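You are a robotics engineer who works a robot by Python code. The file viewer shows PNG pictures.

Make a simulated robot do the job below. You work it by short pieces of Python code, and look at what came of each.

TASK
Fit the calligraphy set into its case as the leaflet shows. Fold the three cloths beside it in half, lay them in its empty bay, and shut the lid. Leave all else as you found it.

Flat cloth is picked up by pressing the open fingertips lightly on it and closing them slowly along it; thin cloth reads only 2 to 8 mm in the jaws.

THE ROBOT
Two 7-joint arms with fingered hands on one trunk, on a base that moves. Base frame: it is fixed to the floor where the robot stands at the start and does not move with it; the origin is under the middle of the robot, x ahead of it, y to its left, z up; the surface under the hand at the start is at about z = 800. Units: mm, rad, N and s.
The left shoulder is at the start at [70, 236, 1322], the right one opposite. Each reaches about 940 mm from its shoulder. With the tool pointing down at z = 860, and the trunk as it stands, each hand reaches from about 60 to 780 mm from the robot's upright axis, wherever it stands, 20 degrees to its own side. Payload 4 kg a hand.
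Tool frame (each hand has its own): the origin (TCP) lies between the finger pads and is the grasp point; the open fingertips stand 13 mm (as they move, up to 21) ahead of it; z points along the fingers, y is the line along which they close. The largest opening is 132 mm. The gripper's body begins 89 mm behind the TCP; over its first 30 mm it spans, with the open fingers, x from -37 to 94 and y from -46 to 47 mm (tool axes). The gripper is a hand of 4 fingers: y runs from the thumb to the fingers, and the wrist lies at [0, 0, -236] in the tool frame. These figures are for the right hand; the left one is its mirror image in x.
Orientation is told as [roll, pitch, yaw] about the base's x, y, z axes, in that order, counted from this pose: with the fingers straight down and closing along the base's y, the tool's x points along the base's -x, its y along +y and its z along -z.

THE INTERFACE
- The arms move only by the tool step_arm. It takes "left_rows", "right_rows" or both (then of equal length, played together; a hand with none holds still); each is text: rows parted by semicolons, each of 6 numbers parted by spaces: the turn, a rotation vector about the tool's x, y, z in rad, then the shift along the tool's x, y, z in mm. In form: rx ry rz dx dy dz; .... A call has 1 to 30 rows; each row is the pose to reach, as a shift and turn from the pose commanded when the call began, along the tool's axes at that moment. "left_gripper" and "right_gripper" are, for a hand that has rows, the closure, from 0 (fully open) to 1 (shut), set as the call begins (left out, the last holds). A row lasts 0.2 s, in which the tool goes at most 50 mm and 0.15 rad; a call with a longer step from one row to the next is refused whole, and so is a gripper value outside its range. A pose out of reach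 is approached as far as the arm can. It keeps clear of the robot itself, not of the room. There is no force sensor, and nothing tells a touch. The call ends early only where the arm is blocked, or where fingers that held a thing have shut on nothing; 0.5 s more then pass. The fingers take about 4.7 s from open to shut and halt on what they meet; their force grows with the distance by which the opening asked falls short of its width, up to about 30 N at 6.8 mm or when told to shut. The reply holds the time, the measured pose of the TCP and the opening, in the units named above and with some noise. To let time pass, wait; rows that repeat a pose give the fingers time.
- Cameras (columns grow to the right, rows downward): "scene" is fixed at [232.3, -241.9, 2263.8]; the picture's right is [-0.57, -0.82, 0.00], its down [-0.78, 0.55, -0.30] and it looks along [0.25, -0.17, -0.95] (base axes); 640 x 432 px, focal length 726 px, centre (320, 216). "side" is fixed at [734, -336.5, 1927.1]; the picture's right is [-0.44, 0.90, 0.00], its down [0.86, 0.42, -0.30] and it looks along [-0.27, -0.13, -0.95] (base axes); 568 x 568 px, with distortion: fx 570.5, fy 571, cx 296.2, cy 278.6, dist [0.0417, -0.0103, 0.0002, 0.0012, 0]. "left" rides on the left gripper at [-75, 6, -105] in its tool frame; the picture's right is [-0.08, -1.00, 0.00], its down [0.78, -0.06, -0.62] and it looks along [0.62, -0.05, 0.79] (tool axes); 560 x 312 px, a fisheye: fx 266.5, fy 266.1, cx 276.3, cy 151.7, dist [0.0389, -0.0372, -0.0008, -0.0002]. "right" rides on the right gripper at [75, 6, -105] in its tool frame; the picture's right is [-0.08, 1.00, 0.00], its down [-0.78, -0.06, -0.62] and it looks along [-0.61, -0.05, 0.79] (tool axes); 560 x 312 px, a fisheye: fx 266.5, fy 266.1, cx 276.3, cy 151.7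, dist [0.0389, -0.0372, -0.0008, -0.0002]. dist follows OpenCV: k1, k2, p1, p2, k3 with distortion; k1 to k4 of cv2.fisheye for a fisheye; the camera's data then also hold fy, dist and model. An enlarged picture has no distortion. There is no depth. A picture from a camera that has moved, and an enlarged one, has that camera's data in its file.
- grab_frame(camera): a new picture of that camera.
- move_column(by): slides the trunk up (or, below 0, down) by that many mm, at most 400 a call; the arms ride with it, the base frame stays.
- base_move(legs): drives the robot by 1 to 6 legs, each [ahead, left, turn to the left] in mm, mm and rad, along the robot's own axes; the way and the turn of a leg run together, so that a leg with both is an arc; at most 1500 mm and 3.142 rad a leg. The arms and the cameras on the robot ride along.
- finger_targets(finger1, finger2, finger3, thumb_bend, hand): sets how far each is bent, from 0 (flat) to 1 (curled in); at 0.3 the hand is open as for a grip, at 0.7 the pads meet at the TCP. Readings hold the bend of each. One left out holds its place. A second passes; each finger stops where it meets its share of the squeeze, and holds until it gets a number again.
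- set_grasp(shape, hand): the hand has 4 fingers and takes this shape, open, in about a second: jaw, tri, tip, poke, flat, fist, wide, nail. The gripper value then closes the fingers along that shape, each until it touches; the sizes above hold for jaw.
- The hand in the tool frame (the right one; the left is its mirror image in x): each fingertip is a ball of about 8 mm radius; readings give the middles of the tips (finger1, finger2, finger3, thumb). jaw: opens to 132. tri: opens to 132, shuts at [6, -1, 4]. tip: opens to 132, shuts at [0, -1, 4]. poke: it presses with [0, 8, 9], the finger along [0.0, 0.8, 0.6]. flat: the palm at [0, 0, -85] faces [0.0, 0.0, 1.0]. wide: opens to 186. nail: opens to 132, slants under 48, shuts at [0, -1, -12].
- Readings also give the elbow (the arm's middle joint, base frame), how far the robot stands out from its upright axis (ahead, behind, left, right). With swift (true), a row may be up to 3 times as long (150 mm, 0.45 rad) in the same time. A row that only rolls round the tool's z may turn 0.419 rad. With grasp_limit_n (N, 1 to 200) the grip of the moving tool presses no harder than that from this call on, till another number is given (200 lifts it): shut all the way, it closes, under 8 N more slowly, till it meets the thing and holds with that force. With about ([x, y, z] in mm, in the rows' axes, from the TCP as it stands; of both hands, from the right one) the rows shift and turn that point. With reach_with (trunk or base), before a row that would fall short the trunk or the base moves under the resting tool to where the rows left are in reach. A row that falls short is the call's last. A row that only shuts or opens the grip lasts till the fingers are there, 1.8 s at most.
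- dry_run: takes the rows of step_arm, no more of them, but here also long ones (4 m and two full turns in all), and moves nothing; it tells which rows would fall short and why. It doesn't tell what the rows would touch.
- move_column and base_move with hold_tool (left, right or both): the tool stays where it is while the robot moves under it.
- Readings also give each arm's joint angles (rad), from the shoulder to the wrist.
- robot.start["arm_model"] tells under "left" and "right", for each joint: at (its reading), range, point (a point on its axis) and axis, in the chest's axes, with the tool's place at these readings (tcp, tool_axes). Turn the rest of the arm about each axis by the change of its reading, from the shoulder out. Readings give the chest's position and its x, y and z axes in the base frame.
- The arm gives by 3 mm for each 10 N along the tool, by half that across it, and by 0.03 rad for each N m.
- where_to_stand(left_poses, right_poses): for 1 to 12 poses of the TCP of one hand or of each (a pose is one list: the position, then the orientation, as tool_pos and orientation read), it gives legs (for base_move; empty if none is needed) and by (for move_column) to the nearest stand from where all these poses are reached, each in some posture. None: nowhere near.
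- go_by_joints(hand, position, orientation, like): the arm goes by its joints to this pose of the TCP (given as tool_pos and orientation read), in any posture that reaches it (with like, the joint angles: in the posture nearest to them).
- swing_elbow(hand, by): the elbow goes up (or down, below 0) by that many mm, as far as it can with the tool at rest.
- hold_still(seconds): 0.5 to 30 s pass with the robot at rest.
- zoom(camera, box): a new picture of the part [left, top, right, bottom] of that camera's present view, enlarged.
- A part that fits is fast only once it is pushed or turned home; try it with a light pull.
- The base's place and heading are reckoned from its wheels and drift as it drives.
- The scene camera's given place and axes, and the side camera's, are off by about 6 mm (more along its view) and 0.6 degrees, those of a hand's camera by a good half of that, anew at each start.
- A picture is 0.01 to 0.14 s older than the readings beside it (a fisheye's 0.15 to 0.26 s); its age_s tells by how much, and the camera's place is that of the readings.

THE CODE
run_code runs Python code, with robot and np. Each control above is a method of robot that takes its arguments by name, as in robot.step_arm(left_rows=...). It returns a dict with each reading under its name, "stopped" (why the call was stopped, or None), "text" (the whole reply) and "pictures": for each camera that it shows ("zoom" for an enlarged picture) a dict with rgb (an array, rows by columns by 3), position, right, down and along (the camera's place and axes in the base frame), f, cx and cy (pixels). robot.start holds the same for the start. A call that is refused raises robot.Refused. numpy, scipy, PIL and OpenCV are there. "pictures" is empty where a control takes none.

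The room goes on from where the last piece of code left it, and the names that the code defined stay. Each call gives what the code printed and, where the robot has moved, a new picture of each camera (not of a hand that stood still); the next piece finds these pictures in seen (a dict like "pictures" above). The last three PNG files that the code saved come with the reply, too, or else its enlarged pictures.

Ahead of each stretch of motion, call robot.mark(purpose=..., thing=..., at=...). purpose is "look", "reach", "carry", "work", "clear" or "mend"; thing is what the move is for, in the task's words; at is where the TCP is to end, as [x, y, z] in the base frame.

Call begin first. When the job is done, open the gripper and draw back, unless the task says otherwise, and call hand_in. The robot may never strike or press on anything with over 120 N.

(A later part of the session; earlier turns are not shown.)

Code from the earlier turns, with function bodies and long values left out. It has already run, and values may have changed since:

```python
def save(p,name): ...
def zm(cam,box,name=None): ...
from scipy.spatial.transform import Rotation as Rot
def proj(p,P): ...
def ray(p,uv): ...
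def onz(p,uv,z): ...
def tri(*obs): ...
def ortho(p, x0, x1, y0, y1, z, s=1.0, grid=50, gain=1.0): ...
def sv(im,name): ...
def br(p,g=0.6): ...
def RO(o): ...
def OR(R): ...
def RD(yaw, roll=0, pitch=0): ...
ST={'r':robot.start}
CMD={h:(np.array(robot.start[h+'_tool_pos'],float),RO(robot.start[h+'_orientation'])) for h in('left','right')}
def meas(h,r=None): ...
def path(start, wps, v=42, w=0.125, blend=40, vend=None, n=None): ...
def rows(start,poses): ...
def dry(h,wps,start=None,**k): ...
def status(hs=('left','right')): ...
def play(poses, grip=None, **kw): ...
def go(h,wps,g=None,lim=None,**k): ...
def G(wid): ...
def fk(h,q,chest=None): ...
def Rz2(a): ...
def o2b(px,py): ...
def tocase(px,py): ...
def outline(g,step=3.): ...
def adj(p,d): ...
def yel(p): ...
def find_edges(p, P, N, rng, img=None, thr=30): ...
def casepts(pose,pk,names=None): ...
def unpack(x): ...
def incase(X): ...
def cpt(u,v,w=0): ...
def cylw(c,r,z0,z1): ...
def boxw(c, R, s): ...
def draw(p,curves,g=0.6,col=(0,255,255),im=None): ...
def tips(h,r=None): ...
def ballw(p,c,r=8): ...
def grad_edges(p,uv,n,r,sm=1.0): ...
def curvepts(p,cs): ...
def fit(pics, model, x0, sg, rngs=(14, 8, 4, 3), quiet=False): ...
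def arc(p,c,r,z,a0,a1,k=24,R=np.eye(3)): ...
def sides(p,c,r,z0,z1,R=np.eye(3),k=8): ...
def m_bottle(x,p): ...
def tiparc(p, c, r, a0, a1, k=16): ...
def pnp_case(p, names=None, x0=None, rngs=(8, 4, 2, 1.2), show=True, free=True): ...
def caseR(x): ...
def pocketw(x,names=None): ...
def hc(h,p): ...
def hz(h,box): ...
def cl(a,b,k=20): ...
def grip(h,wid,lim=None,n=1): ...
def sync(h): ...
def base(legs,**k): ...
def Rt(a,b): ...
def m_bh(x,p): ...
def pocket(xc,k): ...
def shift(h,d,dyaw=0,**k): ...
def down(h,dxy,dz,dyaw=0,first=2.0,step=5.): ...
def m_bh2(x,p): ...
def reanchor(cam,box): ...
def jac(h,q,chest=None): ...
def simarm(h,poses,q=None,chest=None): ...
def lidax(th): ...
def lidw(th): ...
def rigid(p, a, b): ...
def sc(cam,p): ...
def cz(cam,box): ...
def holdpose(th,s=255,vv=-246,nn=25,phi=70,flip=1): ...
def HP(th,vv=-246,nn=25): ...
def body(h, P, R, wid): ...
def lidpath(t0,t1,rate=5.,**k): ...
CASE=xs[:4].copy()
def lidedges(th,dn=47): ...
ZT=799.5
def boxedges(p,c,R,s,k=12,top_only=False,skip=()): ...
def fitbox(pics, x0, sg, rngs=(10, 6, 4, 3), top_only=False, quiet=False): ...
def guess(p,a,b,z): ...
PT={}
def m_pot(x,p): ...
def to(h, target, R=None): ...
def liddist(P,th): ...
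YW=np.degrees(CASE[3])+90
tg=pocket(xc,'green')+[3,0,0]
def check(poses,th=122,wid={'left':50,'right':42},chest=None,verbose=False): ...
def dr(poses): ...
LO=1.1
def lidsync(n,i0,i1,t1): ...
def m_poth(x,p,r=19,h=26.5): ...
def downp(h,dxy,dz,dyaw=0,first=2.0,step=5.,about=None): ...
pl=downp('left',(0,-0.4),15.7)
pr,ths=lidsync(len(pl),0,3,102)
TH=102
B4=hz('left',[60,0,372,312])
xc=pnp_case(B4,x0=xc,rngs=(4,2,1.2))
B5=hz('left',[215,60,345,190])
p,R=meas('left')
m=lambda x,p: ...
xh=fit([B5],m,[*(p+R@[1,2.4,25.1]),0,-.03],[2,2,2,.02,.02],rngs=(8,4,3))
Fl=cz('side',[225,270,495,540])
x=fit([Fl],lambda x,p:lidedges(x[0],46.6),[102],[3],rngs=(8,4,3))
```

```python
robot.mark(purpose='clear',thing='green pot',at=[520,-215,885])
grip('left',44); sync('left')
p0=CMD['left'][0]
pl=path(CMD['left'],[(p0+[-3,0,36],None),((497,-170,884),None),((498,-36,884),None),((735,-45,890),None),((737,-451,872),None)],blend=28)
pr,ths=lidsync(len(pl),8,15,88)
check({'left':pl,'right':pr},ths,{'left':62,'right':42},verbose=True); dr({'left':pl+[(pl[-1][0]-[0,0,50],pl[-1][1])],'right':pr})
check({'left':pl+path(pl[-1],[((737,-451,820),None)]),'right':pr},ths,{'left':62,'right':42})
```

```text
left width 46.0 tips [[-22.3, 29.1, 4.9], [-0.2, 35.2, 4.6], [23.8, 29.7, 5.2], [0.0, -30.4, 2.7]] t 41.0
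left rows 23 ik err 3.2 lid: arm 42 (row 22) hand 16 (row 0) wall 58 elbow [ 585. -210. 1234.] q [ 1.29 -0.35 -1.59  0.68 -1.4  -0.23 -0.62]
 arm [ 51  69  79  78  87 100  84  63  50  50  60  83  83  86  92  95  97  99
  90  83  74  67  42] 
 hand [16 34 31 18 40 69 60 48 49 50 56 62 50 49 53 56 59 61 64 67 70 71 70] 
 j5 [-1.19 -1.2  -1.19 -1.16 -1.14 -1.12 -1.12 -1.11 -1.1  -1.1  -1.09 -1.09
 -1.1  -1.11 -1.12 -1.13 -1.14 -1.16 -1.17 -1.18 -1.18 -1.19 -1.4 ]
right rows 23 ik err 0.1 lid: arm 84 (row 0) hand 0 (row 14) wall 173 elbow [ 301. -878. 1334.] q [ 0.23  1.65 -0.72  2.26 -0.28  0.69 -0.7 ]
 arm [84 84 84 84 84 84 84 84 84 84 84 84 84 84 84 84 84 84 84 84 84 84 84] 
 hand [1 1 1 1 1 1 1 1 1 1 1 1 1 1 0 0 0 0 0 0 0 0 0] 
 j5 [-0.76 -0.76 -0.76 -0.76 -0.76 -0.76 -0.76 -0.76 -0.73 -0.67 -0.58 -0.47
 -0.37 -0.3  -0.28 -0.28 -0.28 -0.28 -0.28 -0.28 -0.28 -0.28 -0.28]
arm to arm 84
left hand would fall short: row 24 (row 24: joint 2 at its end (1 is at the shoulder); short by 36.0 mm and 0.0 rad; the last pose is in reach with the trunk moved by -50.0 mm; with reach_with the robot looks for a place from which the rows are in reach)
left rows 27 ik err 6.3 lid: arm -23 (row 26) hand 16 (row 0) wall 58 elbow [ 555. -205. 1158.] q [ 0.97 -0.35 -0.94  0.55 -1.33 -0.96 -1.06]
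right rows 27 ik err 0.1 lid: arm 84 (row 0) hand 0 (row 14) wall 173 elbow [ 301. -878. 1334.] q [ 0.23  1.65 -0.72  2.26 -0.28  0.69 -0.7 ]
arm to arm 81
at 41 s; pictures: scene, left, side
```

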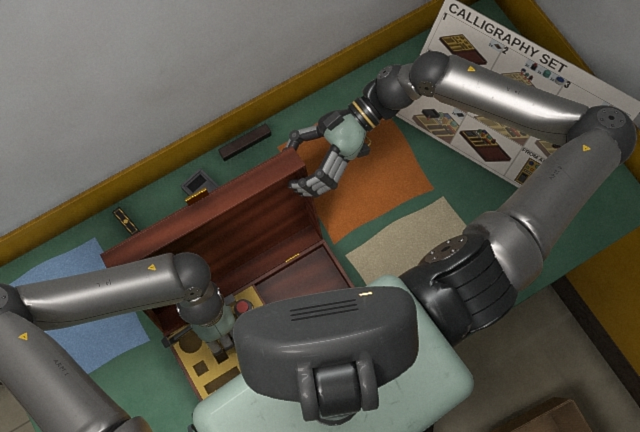

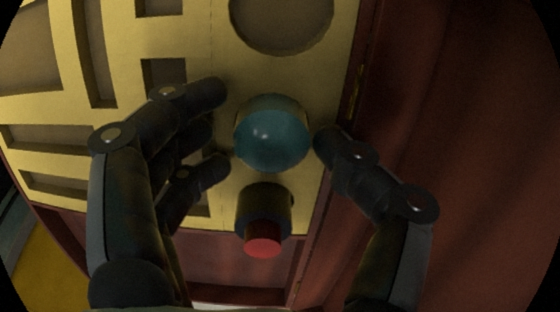

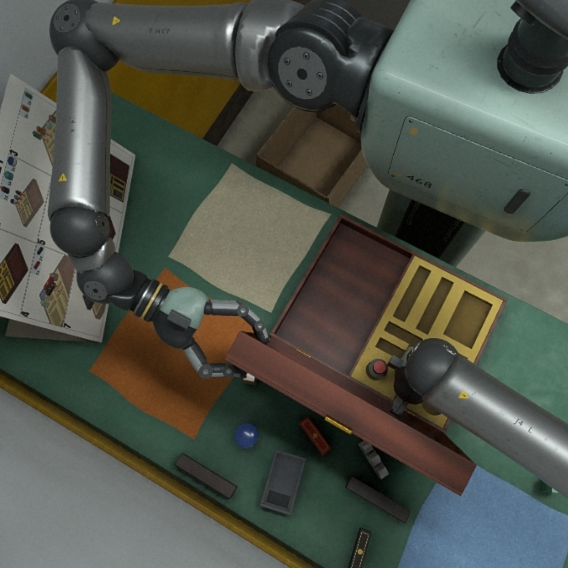

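```python
def RT(yaw,tilt):
    # lean about the closing axis; positive puts the wrist towards the camera's side (left hand)
    return RD(yaw)@Rot.from_euler('y',tilt,degrees=True).as_matrix()
print(RT(90,15)[:,2])
for tilt in(10,15,20):
  for th in(88,80):
    pl=path(CMD['left'],[(p0+[-3,0,36],None),((497,-170,884),None),((498,-36,884),None),((735,-45,890),None),((737,-440,872),RT(90,tilt)),((736,-451,822),None)],blend=28)
    pr,ths=lidsync(len(pl),9,16,th); print('blue',tilt,th); check({'left':pl,'right':pr},ths,{'left':62,'right':42})
  dr({'left':pl,'right':pr})
for tilt in(15,22,30):
  for th in(78,70):
    pl=path(CMD['left'],[(p0+[-3,0,36],None),((497,-170,884),None),((498,-36,884),None),((715,-45,890),None),((690,-400,890),RT(105,tilt)),((635,-480,875),None),((634,-494,835),None)],blend=28)
    pr,ths=lidsync(len(pl),9,17,th); print('seal',tilt,th); check({'left':pl,'right':pr},ths,{'left':40,'right':42})
  dr({'left':pl,'right':pr})
```

```text
[-5.74693726e-17 -2.58819045e-01 -9.65925826e-01]
blue 10 88
left rows 24 ik err 0.3 lid: arm 39 (row 23) hand 16 (row 0) wall 59 elbow [ 604. -171. 1244.] q [ 1.37 -0.24 -2.    0.93 -0.99  0.12 -0.33]
right rows 24 ik err 0.1 lid: arm 84 (row 0) hand 0 (row 15) wall 173 elbow [ 301. -878. 1334.] q [ 0.23  1.65 -0.72  2.26 -0.28  0.69 -0.7 ]
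arm to arm 99
blue 10 80
left rows 24 ik err 0.3 lid: arm 50 (row 9) hand 16 (row 0) wall 59 elbow [ 604. -171. 1244.] q [ 1.37 -0.24 -2.    0.93 -0.99  0.12 -0.33]
right rows 24 ik err 0.2 lid: arm 84 (row 9) hand 0 (row 15) wall 173 elbow [ 291. -873. 1382.] q [ 0.16  1.81 -0.84  2.38 -0.05  0.64 -0.86]
arm to arm 127
every row is in reach
blue 15 88
left rows 24 ik err 0.2 lid: arm 46 (row 23) hand 16 (row 0) wall 59 elbow [ 612. -141. 1239.] q [ 1.36 -0.15 -1.96  1.03 -0.91  0.09 -0.33]
right rows 24 ik err 0.1 lid: arm 84 (row 0) hand 0 (row 15) wall 173 elbow [ 301. -878. 1334.] q [ 0.23  1.65 -0.72  2.26 -0.28  0.69 -0.7 ]
arm to arm 111
blue 15 80
left rows 24 ik err 0.2 lid: arm 50 (row 9) hand 16 (row 0) wall 59 elbow [ 612. -141. 1239.] q [ 1.36 -0.15 -1.96  1.03 -0.91  0.09 -0.33]
right rows 24 ik err 0.2 lid: arm 84 (row 9) hand 0 (row 15) wall 173 elbow [ 291. -873. 1382.] q [ 0.16  1.81 -0.84  2.38 -0.05  0.64 -0.86]
arm to arm 140
every row is in reach
blue 20 88
left rows 24 ik err 0.2 lid: arm 42 (row 23) hand 16 (row 0) wall 59 elbow [ 616. -114. 1232.] q [ 1.34 -0.07 -1.94  1.11 -0.83  0.07 -0.36]
right rows 24 ik err 0.1 lid: arm 84 (row 0) hand 0 (row 15) wall 173 elbow [ 301. -878. 1334.] q [ 0.23  1.65 -0.72  2.26 -0.28  0.69 -0.7 ]
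arm to arm 124
blue 20 80
left rows 24 ik err 0.2 lid: arm 50 (row 9) hand 16 (row 0) wall 59 elbow [ 616. -114. 1232.] q [ 1.34 -0.07 -1.94  1.11 -0.83  0.07 -0.36]
right rows 24 ik err 0.2 lid: arm 84 (row 9) hand 0 (row 15) wall 173 elbow [ 291. -873. 1382.] q [ 0.16  1.81 -0.84  2.38 -0.05  0.64 -0.86]
arm to arm 152
every row is in reach
seal 15 78
left rows 25 ik err 0.2 lid: arm 24 (row 24) hand -11 (row 24) wall 117 elbow [ 609. -151. 1235.] q [ 1.35 -0.18 -1.91  1.36 -0.97 -0.21  0.2 ]
right rows 25 ik err 0.1 lid: arm 84 (row 9) hand 0 (row 16) wall 173 elbow [ 289. -872. 1390.] q [ 0.16  1.83 -0.88  2.4  -0.01  0.62 -0.91]
arm to arm 24
seal 15 70
left rows 25 ik err 0.2 lid: arm 41 (row 24) hand -11 (row 23) wall 117 elbow [ 609. -151. 1235.] q [ 1.35 -0.18 -1.91  1.36 -0.97 -0.21  0.2 ]
right rows 25 ik err 0.2 lid: arm 84 (row 9) hand 0 (row 16) wall 173 elbow [ 287. -866. 1415.] q [ 0.1   1.92 -1.02  2.48  0.13  0.58 -1.14]
arm to arm 55
every row is in reach
seal 22 78
left rows 25 ik err 0.2 lid: arm 18 (row 24) hand -11 (row 22) wall 117 elbow [ 613. -114. 1221.] q [ 1.31 -0.07 -1.9   1.48 -0.85 -0.31  0.14]
right rows 25 ik err 0.1 lid: arm 84 (row 9) hand 0 (row 16) wall 173 elbow [ 289. -872. 1390.] q [ 0.16  1.83 -0.88  2.4  -0.01  0.62 -0.91]
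arm to arm 37
seal 22 70
left rows 25 ik err 0.2 lid: arm 34 (row 24) hand -11 (row 23) wall 117 elbow [ 613. -114. 1221.] q [ 1.31 -0.07 -1.9   1.48 -0.85 -0.31  0.14]
right rows 25 ik err 0.2 lid: arm 84 (row 9) hand 0 (row 16) wall 173 elbow [ 287. -866. 1415.] q [ 0.1   1.92 -1.02  2.48  0.13  0.58 -1.14]
arm to arm 61
every row is in reach
seal 30 78
left rows 25 ik err 0.2 lid: arm 6 (row 24) hand -11 (row 22) wall 117 elbow [ 611.  -74. 1201.] q [ 1.25  0.05 -1.9   1.57 -0.68 -0.39  0.02]
right rows 25 ik err 0.1 lid: arm 84 (row 9) hand 0 (row 16) wall 173 elbow [ 289. -872. 1390.] q [ 0.16  1.83 -0.88  2.4  -0.01  0.62 -0.91]
arm to arm 60
seal 30 70
left rows 25 ik err 0.2 lid: arm 25 (row 24) hand -11 (row 24) wall 117 elbow [ 611.  -74. 1201.] q [ 1.25  0.05 -1.9   1.57 -0.68 -0.39  0.02]
right rows 25 ik err 0.2 lid: arm 84 (row 9) hand 0 (row 16) wall 173 elbow [ 287. -866. 1415.] q [ 0.1   1.92 -1.02  2.48  0.13  0.58 -1.14]
arm to arm 77
every row is in reach
at 41 s; pictures: scene, side
```

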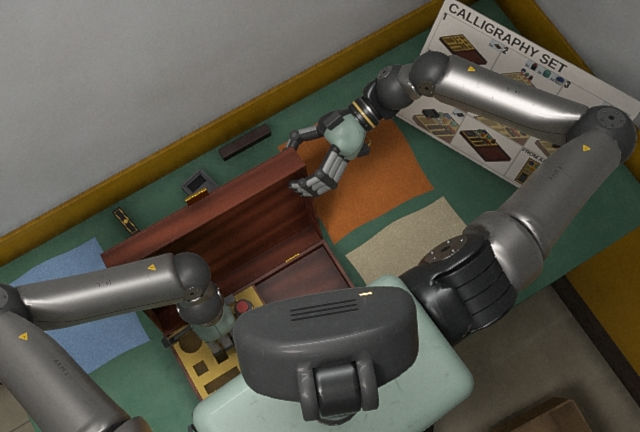

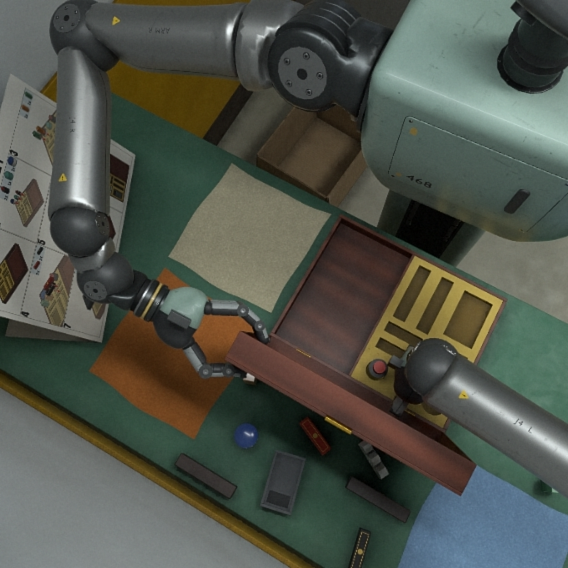

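```python
pl=path(CMD['left'],[(p0+[-3,0,36],None),((497,-170,884),None),((498,-36,884),None),((735,-45,890),None),((736,-442,872),RT(90,10))],blend=28)
pr,ths=lidsync(len(pl),9,17,85)
robot.mark(purpose='reach',thing='blue pot',at=[736,-451,822])
play({'left':pl[:2],'right':pr[:2]}) if False else None
play({'left':pl,'right':pr},{'left':G(58)}); TH=85; status()
B1=hz('left',[226,45,336,155]); sv(draw(B1,cylw((736,-451),22,ZT,ZT+24)),'a.png')
B2=hz('left',[60,60,260,260]); sv(draw(B2,boxw(PT['oseal'][:3],Rz2(PT['oseal'][3]),(22,22,40))),'b.png')
Fl=cz('side',[200,240,495,540]); x=fit([Fl],lambda x,p:lidedges(x[0],46.6),[TH],[3],rngs=(8,4,3)); print('lid',x); reanchor('side',[335,245,520,435])
```

```text
left [ 736.9 -442.7  870.8] [ 0.2  9.8 89.9] w 58.5 err [ 0.9 -0.7 -1.2] [ 0.2  0.2 -0.1] elbow [617.9, -145.1, 1272.1] q [1.45, -0.157, -1.894, 1.091, -1.08, 0.082, -0.288]
right [ 555.2 -471.8 1080.4] [-11.4 -69.9  96.9] w 42.4 err [-0.4  0.3  1.2] [ 0.3  0.1 -0.2] elbow [294.8, -877.9, 1358.1] q [0.218, 1.724, -0.794, 2.328, -0.173, 0.658, -0.752]
t 46.2 chest [216.9, -297.7, 1322.2] base [214.1, -296.1, -0.007] stopped None
  edges 69 of 75 median px 0.16
lid [85.22394265]
  case edges 280 median px 0.08 pose [ 415.4 -216.8  831.7] [-3.74 -0.   -0.  ]
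at 46 s; pictures: scene, right, left, side, a.png, b.png
```

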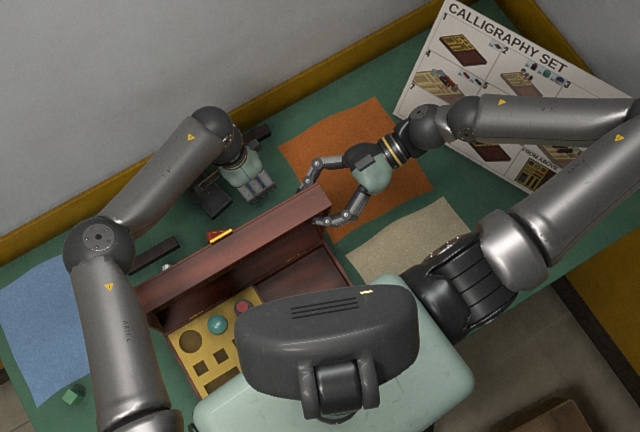

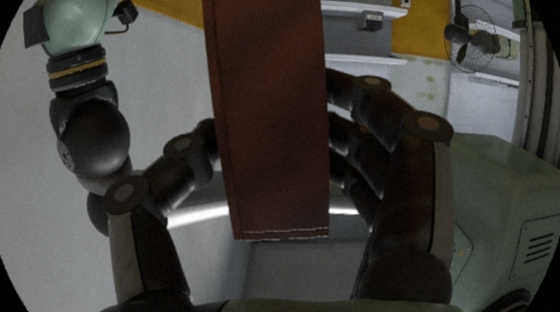

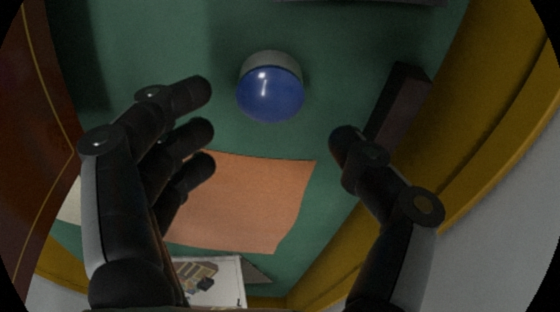

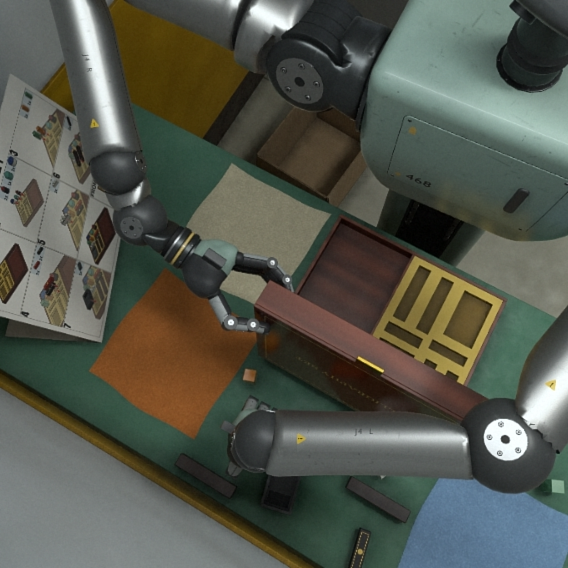

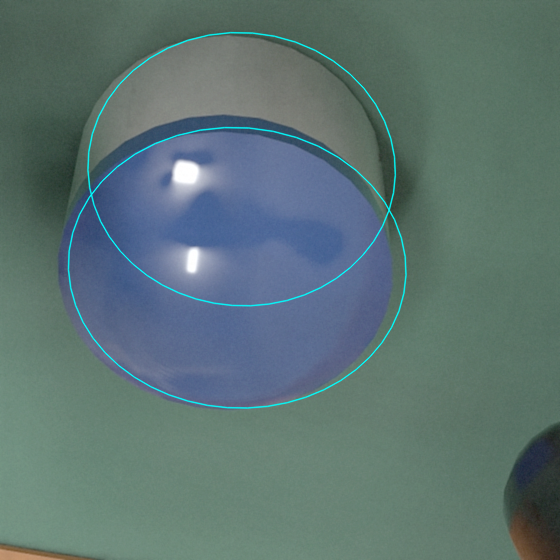

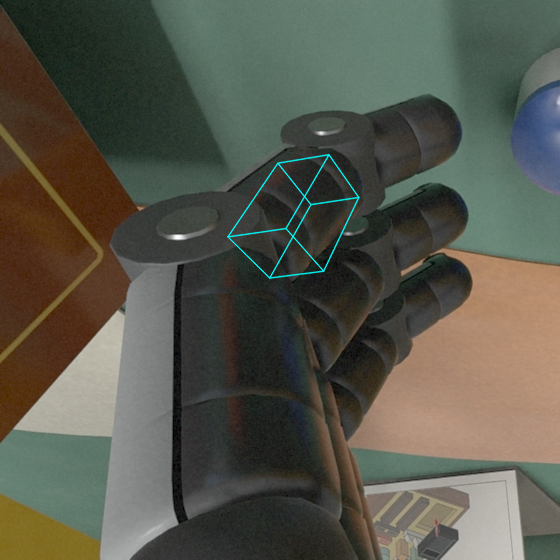

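```python
B1=hz('left',[216,35,326,145])
def m_blue(x,p): return [arc(p,x[:3],22,0,-60,60),arc(p,x[:3],22,x[3],-75,75,40),arc(p,x[:3],22,x[4],100,260,40)]+sides(p,x[:3],22,4,x[3]-2)
xb=fit([B1],m_blue,[734.3,-451,798,21,25],[5,5,5,3,3],rngs=(10,5,3)); print(xb.round(2)); sv(draw(B1,m_blue(xb,B1)),'a.png')
B2=hz('left',[330,50,450,170]); sv(draw(B2,boxw(np.r_[828,-487,798],Rz2(PT['pw1'][3]),(120,24,22)),.5),'b.png')
```

```text
edges 119 of 120 median px 0.21
[ 734.4  -452.41  797.85   20.49   24.48]
at 46 s; pictures: a.png, b.png
```

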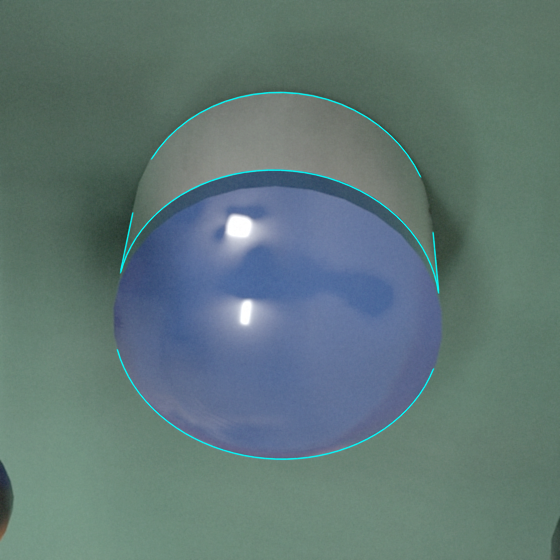

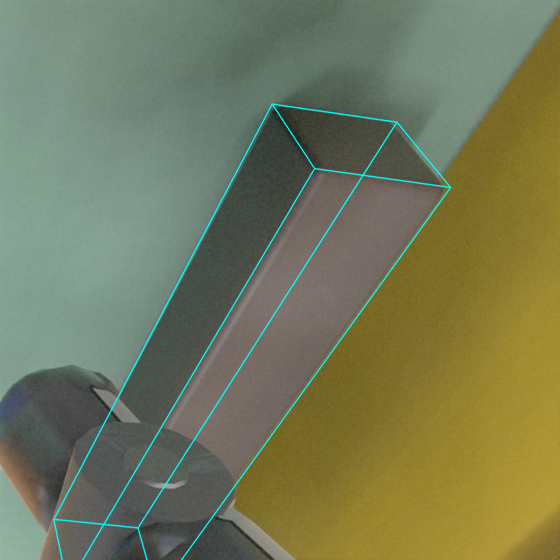

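```python
t=to('left',[734.4,-451.6,820.6])
go('left',[(t[0]+[0,3,25],None),t],v=25,blend=10); grip('left',32,10); status(['left'])
def m_blh(x,p):
    R=Rt(x[3],x[4]); return [arc(p,x[:3],22,0,-55,30,24,R),arc(p,x[:3],22,20.5,-75,60,40,R),arc(p,x[:3],22,24.5,110,250,40,R)]
B5=hz('left',[205,50,345,190]); p,R=meas('left'); xh=fit([B5],m_blh,[733,-452.4,798,0,0],[3,3,2,.03,.03],rngs=(14,8,4,3)); IH=R.T@(xh[:3]-p); print(xh[:3].round(2),np.degrees(xh[3:]).round(1),'in tool',IH.round(2)); sv(draw(B5,m_blh(xh,B5)),'a.png')
sync('left'); Rp=RT(YW,10); tg=pocket(np.r_[CASE,0,0],'blue')+[0.5,0,5.5]-Rp@IH
pl=path(CMD['left'],[((735,-440,872),None),((735,-45,886),None),((498,-38,882),Rp),((503,-130,876),None),(tg+[0,0,12],None),(tg,None)],blend=28)
pr,ths=lidsync(len(pl),10,20,104)
check({'left':pl,'right':pr},ths,{'left':42,'right':42},verbose=True); dr({'left':pl,'right':pr})
```

```text
left width 38.5 tips [[-23.4, 24.2, 4.3], [-0.6, 29.0, 5.0], [22.4, 22.9, 3.9], [-0.6, -26.0, 1.9]] t 48.8
left [ 734.  -452.6  820.2] [ 0.2  9.8 89.9] w 38.5 err [ 0.5 -1.7 -1.6] [ 0.2  0.2 -0.1] elbow [605.1, -167.0, 1239.8] q [1.354, -0.227, -1.958, 0.944, -1.012, 0.08, -0.346]
t 48.8 chest [216.8, -297.9, 1322.2] base [214.1, -296.1, -0.007] stopped None
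  edges 104 of 104 median px 0.23
[ 731.13 -452.4   798.56] [-0.1 -2.2] in tool [-3.88  2.78 21.3 ]
left rows 22 ik err 0.1 lid: arm 44 (row 21) hand 9 (row 21) wall 70 elbow [ 552.  156. 1273.] q [ 1.44  0.75 -2.06  2.28 -0.99 -0.4  -0.25]
 arm [ 62  84  95  97  97  98 100 104 102 109 125 122  95  80  78  85 107 108
  87  67  50  44] 
 hand [78 80 78 76 73 71 68 66 64 65 75 75 60 55 55 65 78 67 36 14 11  9] 
 j5 [-1.04 -1.07 -1.08 -1.07 -1.06 -1.05 -1.04 -1.03 -1.03 -1.02 -1.02 -1.02
 -1.02 -1.01 -1.01 -1.01 -1.   -1.   -1.   -1.01 -1.01 -0.99]
right rows 22 ik err 0.3 lid: arm 84 (row 18) hand 0 (row 11) wall 165 elbow [ 355. -859. 1229.] q [ 0.46  1.28 -0.66  1.95 -0.83  0.77 -0.62]
 arm [84 84 84 84 84 84 84 84 84 84 84 84 84 84 84 84 84 84 84 84 84 84] 
 hand [0 0 0 0 0 0 0 0 0 0 0 0 1 1 1 1 1 1 1 1 1 1] 
 j5 [-0.19 -0.19 -0.19 -0.19 -0.19 -0.19 -0.19 -0.19 -0.19 -0.19 -0.21 -0.25
 -0.32 -0.41 -0.51 -0.61 -0.71 -0.77 -0.82 -0.83 -0.83 -0.83]
arm to arm 111
every row is in reach
at 49 s; pictures: scene, left, side, a.png
```

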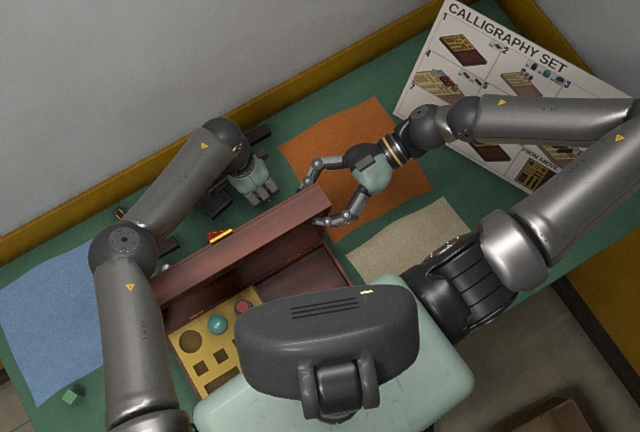

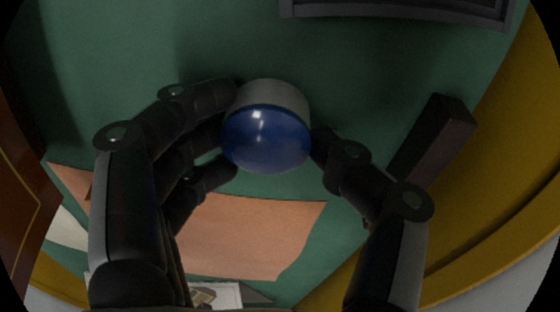

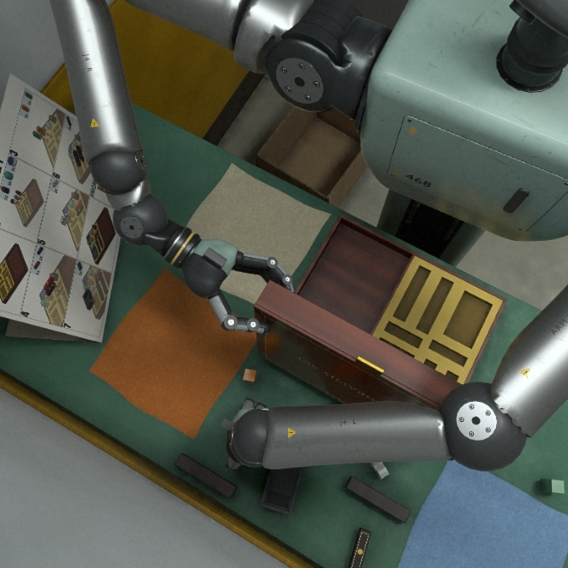

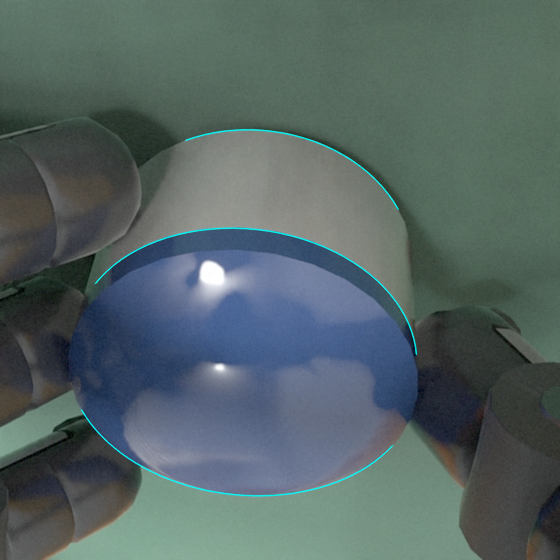

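```python
robot.mark(purpose='carry',thing='blue pot',at=[round(tg[0]),round(tg[1]),846])
play({'left':pl,'right':pr}); TH=104; status(['left'])
def lookcase(h='left',x0=None,box=(60,0,372,312),rngs=(8,4,2,1.2),names=None):
    global B4,xc
    B4=hz(h,list(box)); xc=pnp_case(B4,names=names,x0=np.r_[CASE,0,0] if x0 is None else x0,rngs=rngs); return xc
lookcase()
B5=hz('left',[205,50,345,190]); p,R=meas('left'); xh=fit([B5],m_blh,[*(p+R@IH),0,-.035],[2,2,1.5,.03,.03],rngs=(14,8,4,3))
print(np.degrees(xh[3:]).round(2),'in tool',(R.T@(xh[:3]-p)).round(2),'to pocket',(pocket(xc,'blue')-xh[:3]).round(2))
sv(draw(B5,m_blh(xh,B5)+pocketw(xc,['blue']),0.45),'a.png'); sv(draw(B4,pocketw(xc)),'b.png')
```

```text
left [ 529.7 -160.1  858.8] [ 0.3 10.  86.3] w 35.9 err [ 0.4  1.2 -0.4] [-0.   0.3 -0. ] elbow [554.0, 156.0, 1278.1] q [1.468, 0.752, -2.086, 2.29, -0.97, -0.394, -0.243]
t 53.7 chest [216.7, -296.1, 1321.3] base [214.1, -296.1, -0.007] stopped None
  case edges 158 median px 0.08 pose [ 416.6 -218.   831.5] [-3.73 -0.02  0.41]
  edges 103 of 104 median px 0.28
[-0.94 -1.66] in tool [-3.62  2.18 21.73] to pocket [-0.37 -1.97 -6.12]
at 54 s; pictures: scene, right, left, side, a.png, b.png
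```

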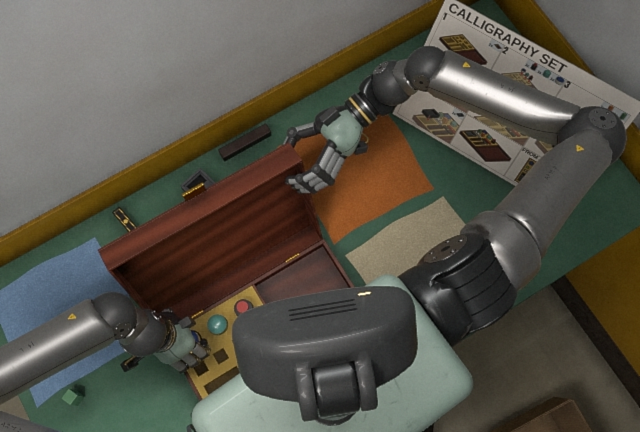

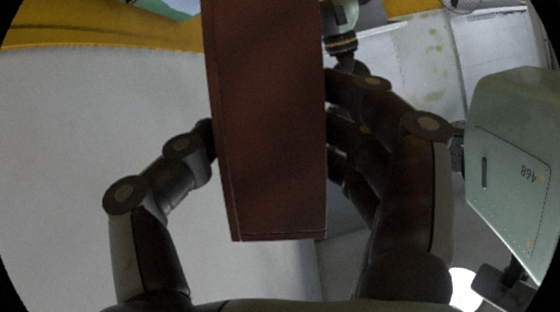

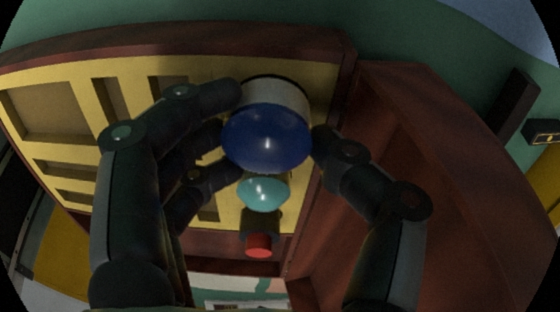

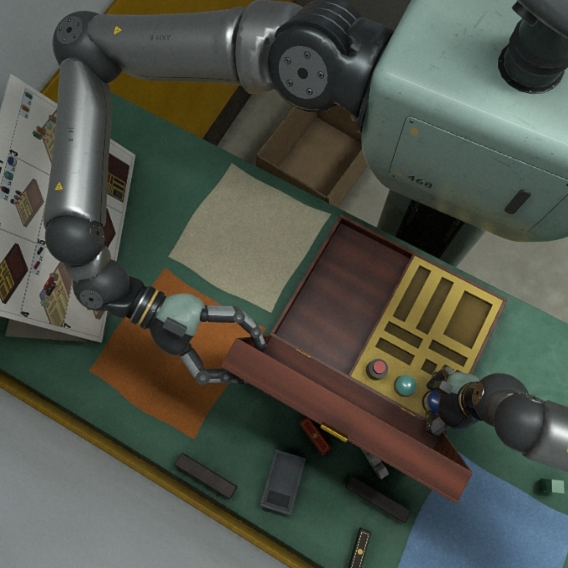

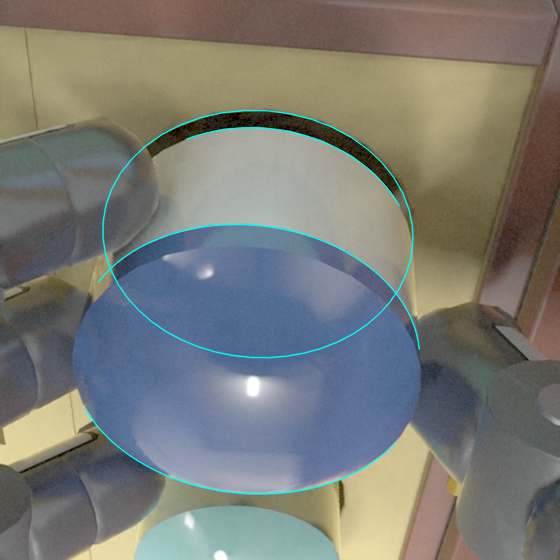

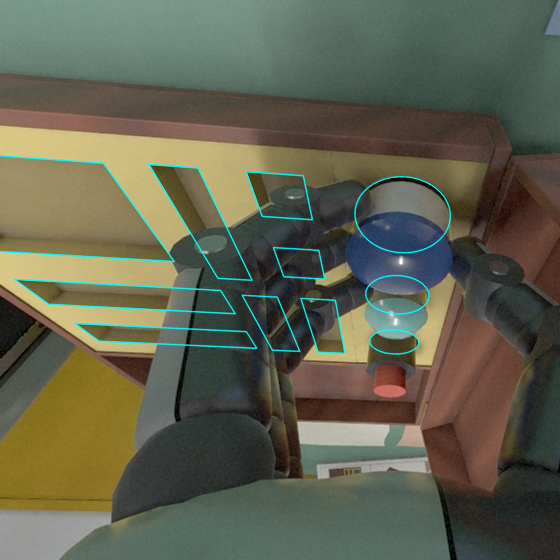

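```python
def tipgap(h='left'):
    T=tips(h); return float((T[:,2]-np.array([7.6,7.6,7.6,9])).min()-(xc[2]))
print('tip gap',tipgap())
play({'left':downp('left',(-0.3,-1.8),min(tipgap()+0.3,17),first=1.5)}); status(['left'])
lookcase(x0=xc,rngs=(4,2,1.2)); B5=hz('left',[205,50,345,190]); p,R=meas('left'); m=lambda x,p:m_blh(x,p)[1:]
xh=fit([B5],m,[*(p+R@[-3.6,2.2,21.7]),-.01,-.03],[2,2,2,.02,.02],rngs=(8,4,3)); print(np.degrees(xh[3:]).round(2),'in tool',(R.T@(xh[:3]-p)).round(2),'to pocket',(pocket(xc,'blue')-xh[:3]).round(2))
sv(draw(B5,m(xh,B5),0.45),'a.png')
```

```text
tip gap 11.715865503464556
left [ 529.5 -161.6  850.7] [ 0.4  9.8 86.3] w 36.1 err [0.5 1.5 3.6] [ 0.2  0.4 -0.1] elbow [556.0, 153.1, 1271.8] q [1.447, 0.74, -2.089, 2.265, -0.96, -0.405, -0.255]
t 54.9 chest [215.9, -296.4, 1321.7] base [214.1, -296.1, -0.007] stopped None
  case edges 157 median px 0.09 pose [ 416.3 -218.1  832.3] [-3.67  0.17  0.55]
  edges 80 of 80 median px 0.23
[-0.05 -1.36] in tool [-3.31  2.49 22.48] to pocket [-0.1  -0.16  3.43]
at 55 s; pictures: scene, left, side, a.png
```

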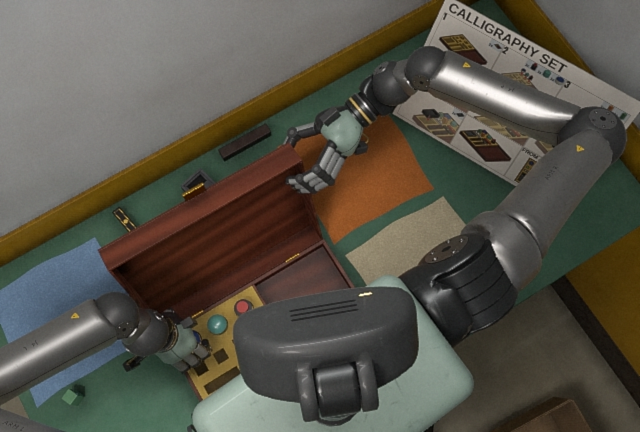

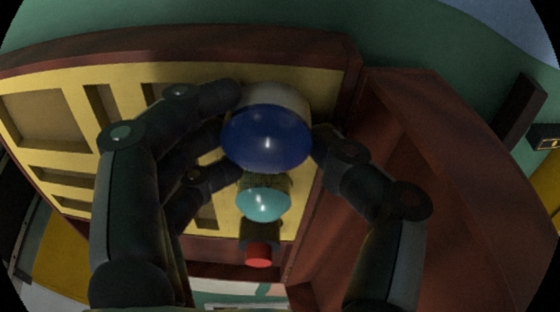

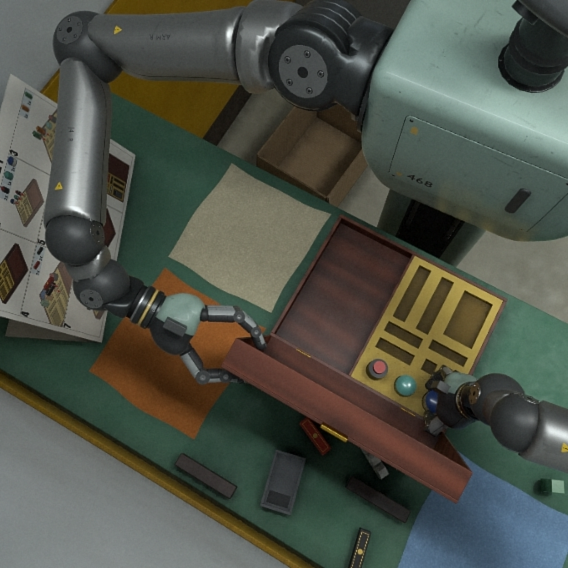

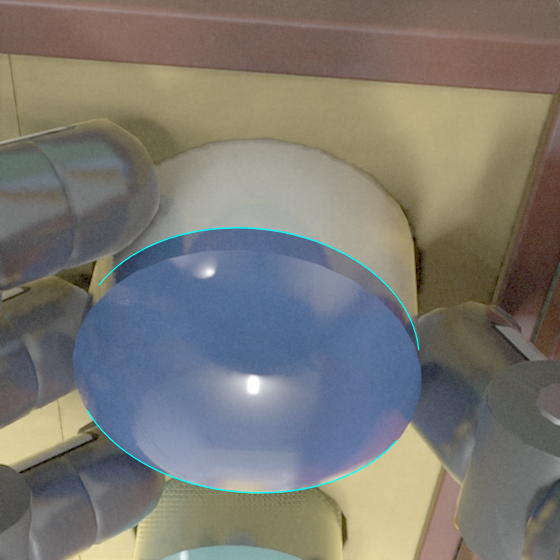

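```python
robot.mark(purpose='clear',thing='blue pot',at=[520,-150,885])
p1=CMD['left'][0]+[-1,0,3.6]; play({'left':[(p1,CMD['left'][1])]*3},{'left':G(50)}); status(['left']); print(ST['r']['left_fingertips'])
lookcase(x0=xc,rngs=(4,2,1.2)); B5=hz('left',[205,50,345,190]); pk_=pocket(xc,'blue')
xh=fit([B5],m,[*(pk_-[0,0,12]),0,0],[2,2,4,.01,.01],rngs=(8,4,3)); print(np.degrees(xh[3:]).round(2),'to pocket',(pk_-xh[:3]).round(2))
sv(draw(B5,m(xh,B5),0.45),'a.png')
Zh=cz('scene',[270,130,400,240]); sv(br(Zh),'b.png'); Zh2=cz('side',[140,280,290,430]); sv(br(Zh2),'c.png')
```

```text
left [ 529.1 -161.2  851.2] [ 0.2 10.  86.3] w 46.0 err [1.1 1.9 0.5] [-0.   0.2 -0. ] elbow [554.0, 155.0, 1272.0] q [1.447, 0.745, -2.089, 2.274, -0.956, -0.412, -0.258]
t 55.9 chest [216.8, -296.1, 1321.3] base [214.2, -296.1, -0.007] stopped None
[[-23.4, 26.8, 4.5], [0.0, 33.7, 5.7], [23.1, 27.1, 3.3], [-0.2, -32.5, 3.1]]
  case edges 164 median px 0.09 pose [ 416.7 -218.1  833. ] [-3.63 -0.02  0.45]
  edges 76 of 80 median px 0.24
[0.1  0.38] to pocket [ 0.87 -0.6  10.59]
at 56 s; pictures: scene, left, side, a.png, b.png, c.png
```

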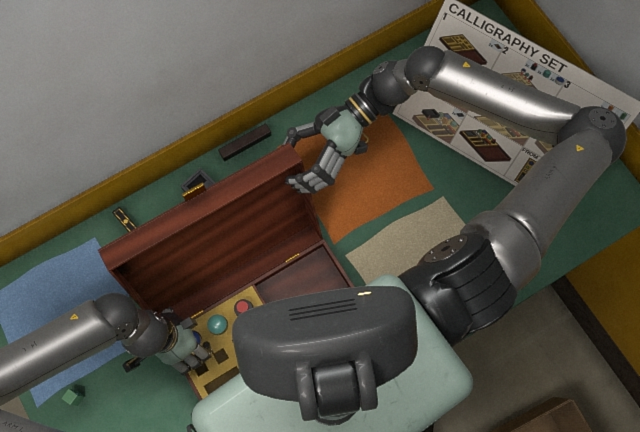

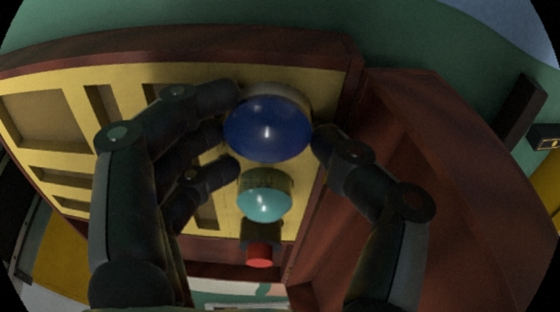

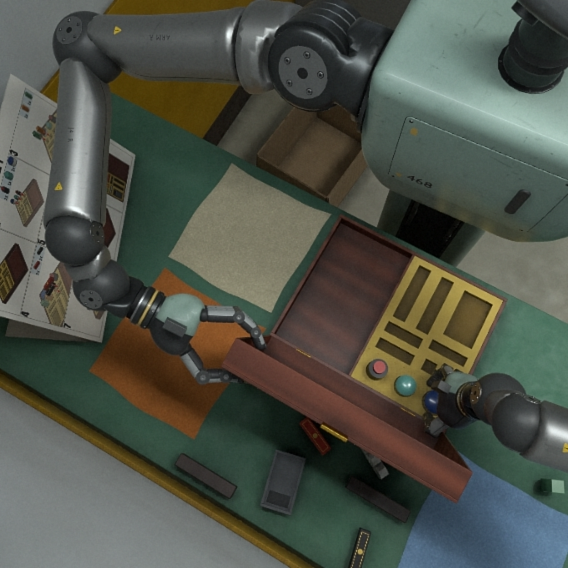

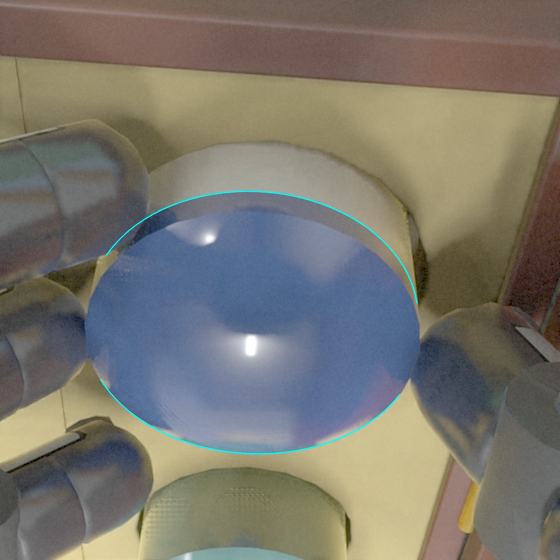

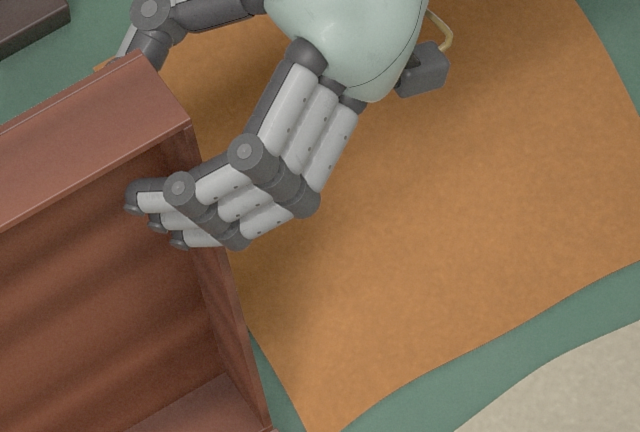

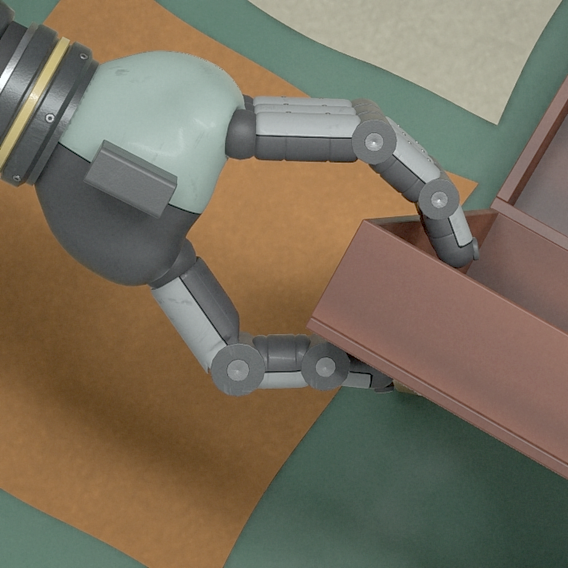

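```python
p,R=meas('right')
def ontool(pic,uv,x):
    o,d=ray(pic,uv); o=R.T@(o-p); d=R.T@d; return o+d*(x-o[0])/d[0]
for n,uv,x in[('base',(240,133),-23),('PIP',(374,142),-32),('DIP',(439,199),-32),('tip',(456,250),-23),('PIP rim',(374,120),-32),('tbase',(175,268),0),('MCP',(238,369),-11),('IP',(325,367),-11),('ttip',(380,375),0),('MCP rim',(238,396),-11),('palm+',(170,52),-10),('palm-',(85,270),0)]: print(n,ontool(Zh2,uv,x).round(1))
print(ST['r']['right_fingertips'],ST['r']['right_bend'],ST['r']['left_bend'])
print(incase(PT['oseal'][:3]),np.degrees(PT['oseal'][3]-CASE[3]))
Fg=cz('side',[528,460,568,510]); Fg2=cz('scene',[45,380,95,413]); sv(br(Fg),'a.png'); sv(br(Fg2),'b.png')
```

```text
base [-23.   34.6 -92.4]
PIP [-32.   55.6 -46.9]
DIP [-32.   47.6 -14.4]
tip [-23.   31.9   2.7]
PIP rim [-32.   63.1 -50.9]
tbase [  0.  -26.7 -87.8]
MCP [-11.  -49.1 -48.7]
IP [-11.  -33.6 -18.9]
ttip [  0.  -29.2   4.1]
MCP rim [-11.  -58.5 -43.7]
palm+ [ -10.    48.5 -129.5]
palm- [   0.   -42.7 -118.1]
[[22.8, 29.5, 4.8], [0.0, 28.8, 4.5], [-22.7, 29.4, 4.5], [-0.2, -31.6, 4.3]] [0.57, 0.57, 0.57, 0.57] [0.59, 0.54, 0.59, 0.56]
[ 233.59678808 -262.82027928  -32.50373539] 19.23118144181054
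at 56 s; pictures: a.png, b.png
```

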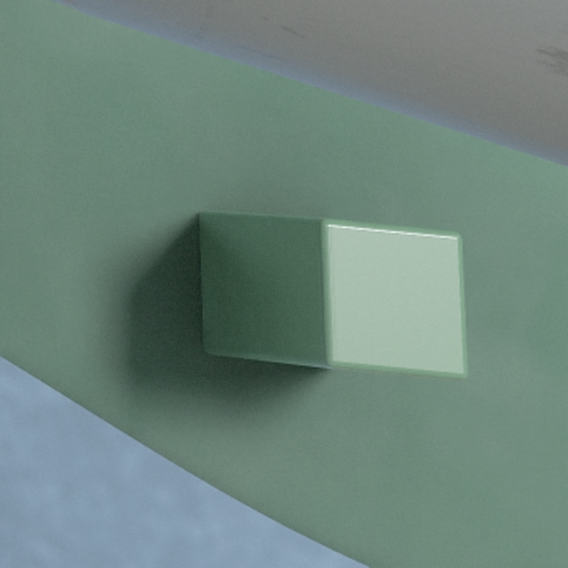

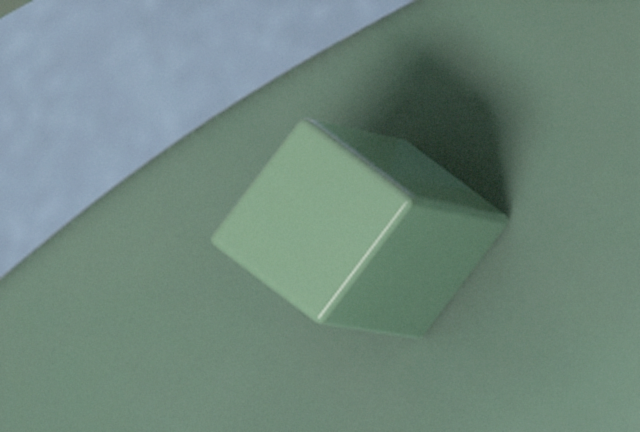

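```python
def handsph(h,wid):
    sx=1 if h=='right' else -1; a=wid/2; L=[((0,0,z),34) for z in(-210,-180,-150)]
    L+=[((x,y,z),22) for x in(-16,16) for y in(-22,26) for z in(-130,-108)]+[((sx*x,6,-108),17) for x in(50,78)]
    def chain(x,J,r):
        for A,B in zip(J[:-1],J[1:]):
            for t in(0,.5): L.append(((x,A[0]*(1-t)+B[0]*t,A[1]*(1-t)+B[1]*t),r))
    for x in(-23,0,23): chain(x,[(a+8.5,4.6),(a*.85+28,-14),(a*.4+45.6,-48),(34,-92)],8.5)
    chain(0,[(-a-9,3),(-a*.85-17,-19),(-a*.45-40.5,-49),(-27,-88)],10)
    return np.array([c for c,_ in L],float),np.array([r for _,r in L],float)
def body(h,P,R,wid):
    C=[];r=[]
    for a,b,rad in((1,3,52),(3,4,44),(4,5,40)):
        for t in np.linspace(0,1,9): C.append(P[a]*(1-t)+P[b]*t); r.append(rad)
    c,rr=handsph(h,wid); return np.vstack([C,P[-1]+c@R.T]),np.r_[r,rr]
xg,m=fitbox([Fg,Fg2],guess(Fg,(330,293),(465,305),ZT+42)+[22,22,42],[5,5,3,.1,.1,.1,4],rngs=(25,14,8,4)); PT['gseal']=xg; print(xg.round(1),np.degrees(xg[3]))
sync('left'); p0=CMD['left'][0]; os_=np.array([633.5,-494.5,838.])
for yaw in(15,8):
 for ty,tx in((10,0),(15,0),(12,6),(18,6)):
  for th in(72,):
    Rg=RD(yaw,roll=-ty,pitch=tx)
    pl=path(CMD['left'],[(p0+[-8,0,34],None),((498,-36,884),None),((715,-40,890),RD(60,roll=-ty)),((700,-400,890),Rg),(os_+[6,8,45],None),(os_,None)],blend=28)
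    pr,ths=lidsync(len(pl),5,15,th); print('seal',yaw,ty,tx,th); check({'left':pl,'right':pr},ths,{'left':36,'right':42})
```

```text
edges 77 of 84 median px 0.34
  edges 80 of 96 median px 0.84
[568.4  82.4 799.3   1.9  22.1  21.6  44.3] 110.41166212241097
seal 15 10 0 72
left rows 24 ik err 0.1 lid: arm 49 (row 23) hand -0 (row 23) wall 85 elbow [ 604. -186. 1267.] q [ 1.45 -0.29 -2.03  1.26 -0.96  0.01 -1.29]
right rows 24 ik err 0.1 lid: arm 84 (row 5) hand -0 (row 14) wall 167 elbow [ 290. -866. 1413.] q [ 0.09  1.91 -0.97  2.46  0.12  0.59 -1.08]
arm to arm 55
seal 15 15 0 72
left rows 24 ik err 0.1 lid: arm 47 (row 23) hand 0 (row 23) wall 86 elbow [ 613. -159. 1262.] q [ 1.43 -0.21 -2.02  1.35 -0.87 -0.04 -1.31]
right rows 24 ik err 0.1 lid: arm 84 (row 5) hand -0 (row 14) wall 167 elbow [ 290. -866. 1413.] q [ 0.09  1.91 -0.97  2.46  0.12  0.59 -1.08]
arm to arm 61
seal 15 12 6 72
left rows 24 ik err 0.1 lid: arm 52 (row 0) hand 0 (row 23) wall 76 elbow [ 606. -178. 1263.] q [ 1.44 -0.27 -2.03  1.21 -0.93  0.14 -1.34]
right rows 24 ik err 0.1 lid: arm 84 (row 5) hand -0 (row 14) wall 167 elbow [ 290. -866. 1413.] q [ 0.09  1.91 -0.97  2.46  0.12  0.59 -1.08]
arm to arm 80
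seal 15 18 6 72
left rows 24 ik err 0.1 lid: arm 52 (row 0) hand 1 (row 23) wall 77 elbow [ 615. -146. 1257.] q [ 1.42 -0.17 -2.01  1.31 -0.82  0.08 -1.35]
right rows 24 ik err 0.1 lid: arm 84 (row 5) hand -0 (row 14) wall 167 elbow [ 290. -866. 1413.] q [ 0.09  1.91 -0.97  2.46  0.12  0.59 -1.08]
arm to arm 87
seal 8 10 0 72
left rows 24 ik err 0.1 lid: arm 49 (row 23) hand 4 (row 23) wall 82 elbow [ 604. -187. 1270.] q [ 1.46 -0.29 -2.05  1.27 -0.94  0.02 -1.4 ]
right rows 24 ik err 0.1 lid: arm 84 (row 5) hand -0 (row 14) wall 167 elbow [ 290. -866. 1413.] q [ 0.09  1.91 -0.97  2.46  0.12  0.59 -1.08]
arm to arm 55
seal 8 15 0 72
left rows 24 ik err 0.1 lid: arm 47 (row 23) hand 5 (row 23) wall 82 elbow [ 613. -160. 1265.] q [ 1.44 -0.21 -2.03  1.35 -0.86 -0.03 -1.42]
right rows 24 ik err 0.1 lid: arm 84 (row 5) hand -0 (row 14) wall 167 elbow [ 290. -866. 1413.] q [ 0.09  1.91 -0.97  2.46  0.12  0.59 -1.08]
arm to arm 61
seal 8 12 6 72
left rows 24 ik err 0.1 lid: arm 52 (row 0) hand 5 (row 23) wall 72 elbow [ 606. -179. 1266.] q [ 1.44 -0.27 -2.04  1.21 -0.91  0.15 -1.45]
right rows 24 ik err 0.1 lid: arm 84 (row 5) hand -0 (row 14) wall 167 elbow [ 290. -866. 1413.] q [ 0.09  1.91 -0.97  2.46  0.12  0.59 -1.08]
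arm to arm 80
seal 8 18 6 72
left rows 24 ik err 0.1 lid: arm 52 (row 0) hand 5 (row 23) wall 73 elbow [ 615. -147. 1259.] q [ 1.43 -0.17 -2.03  1.31 -0.81  0.09 -1.46]
right rows 24 ik err 0.1 lid: arm 84 (row 5) hand -0 (row 14) wall 167 elbow [ 290. -866. 1413.] q [ 0.09  1.91 -0.97  2.46  0.12  0.59 -1.08]
arm to arm 87
at 56 s; pictures: none, as the robot has not moved
```

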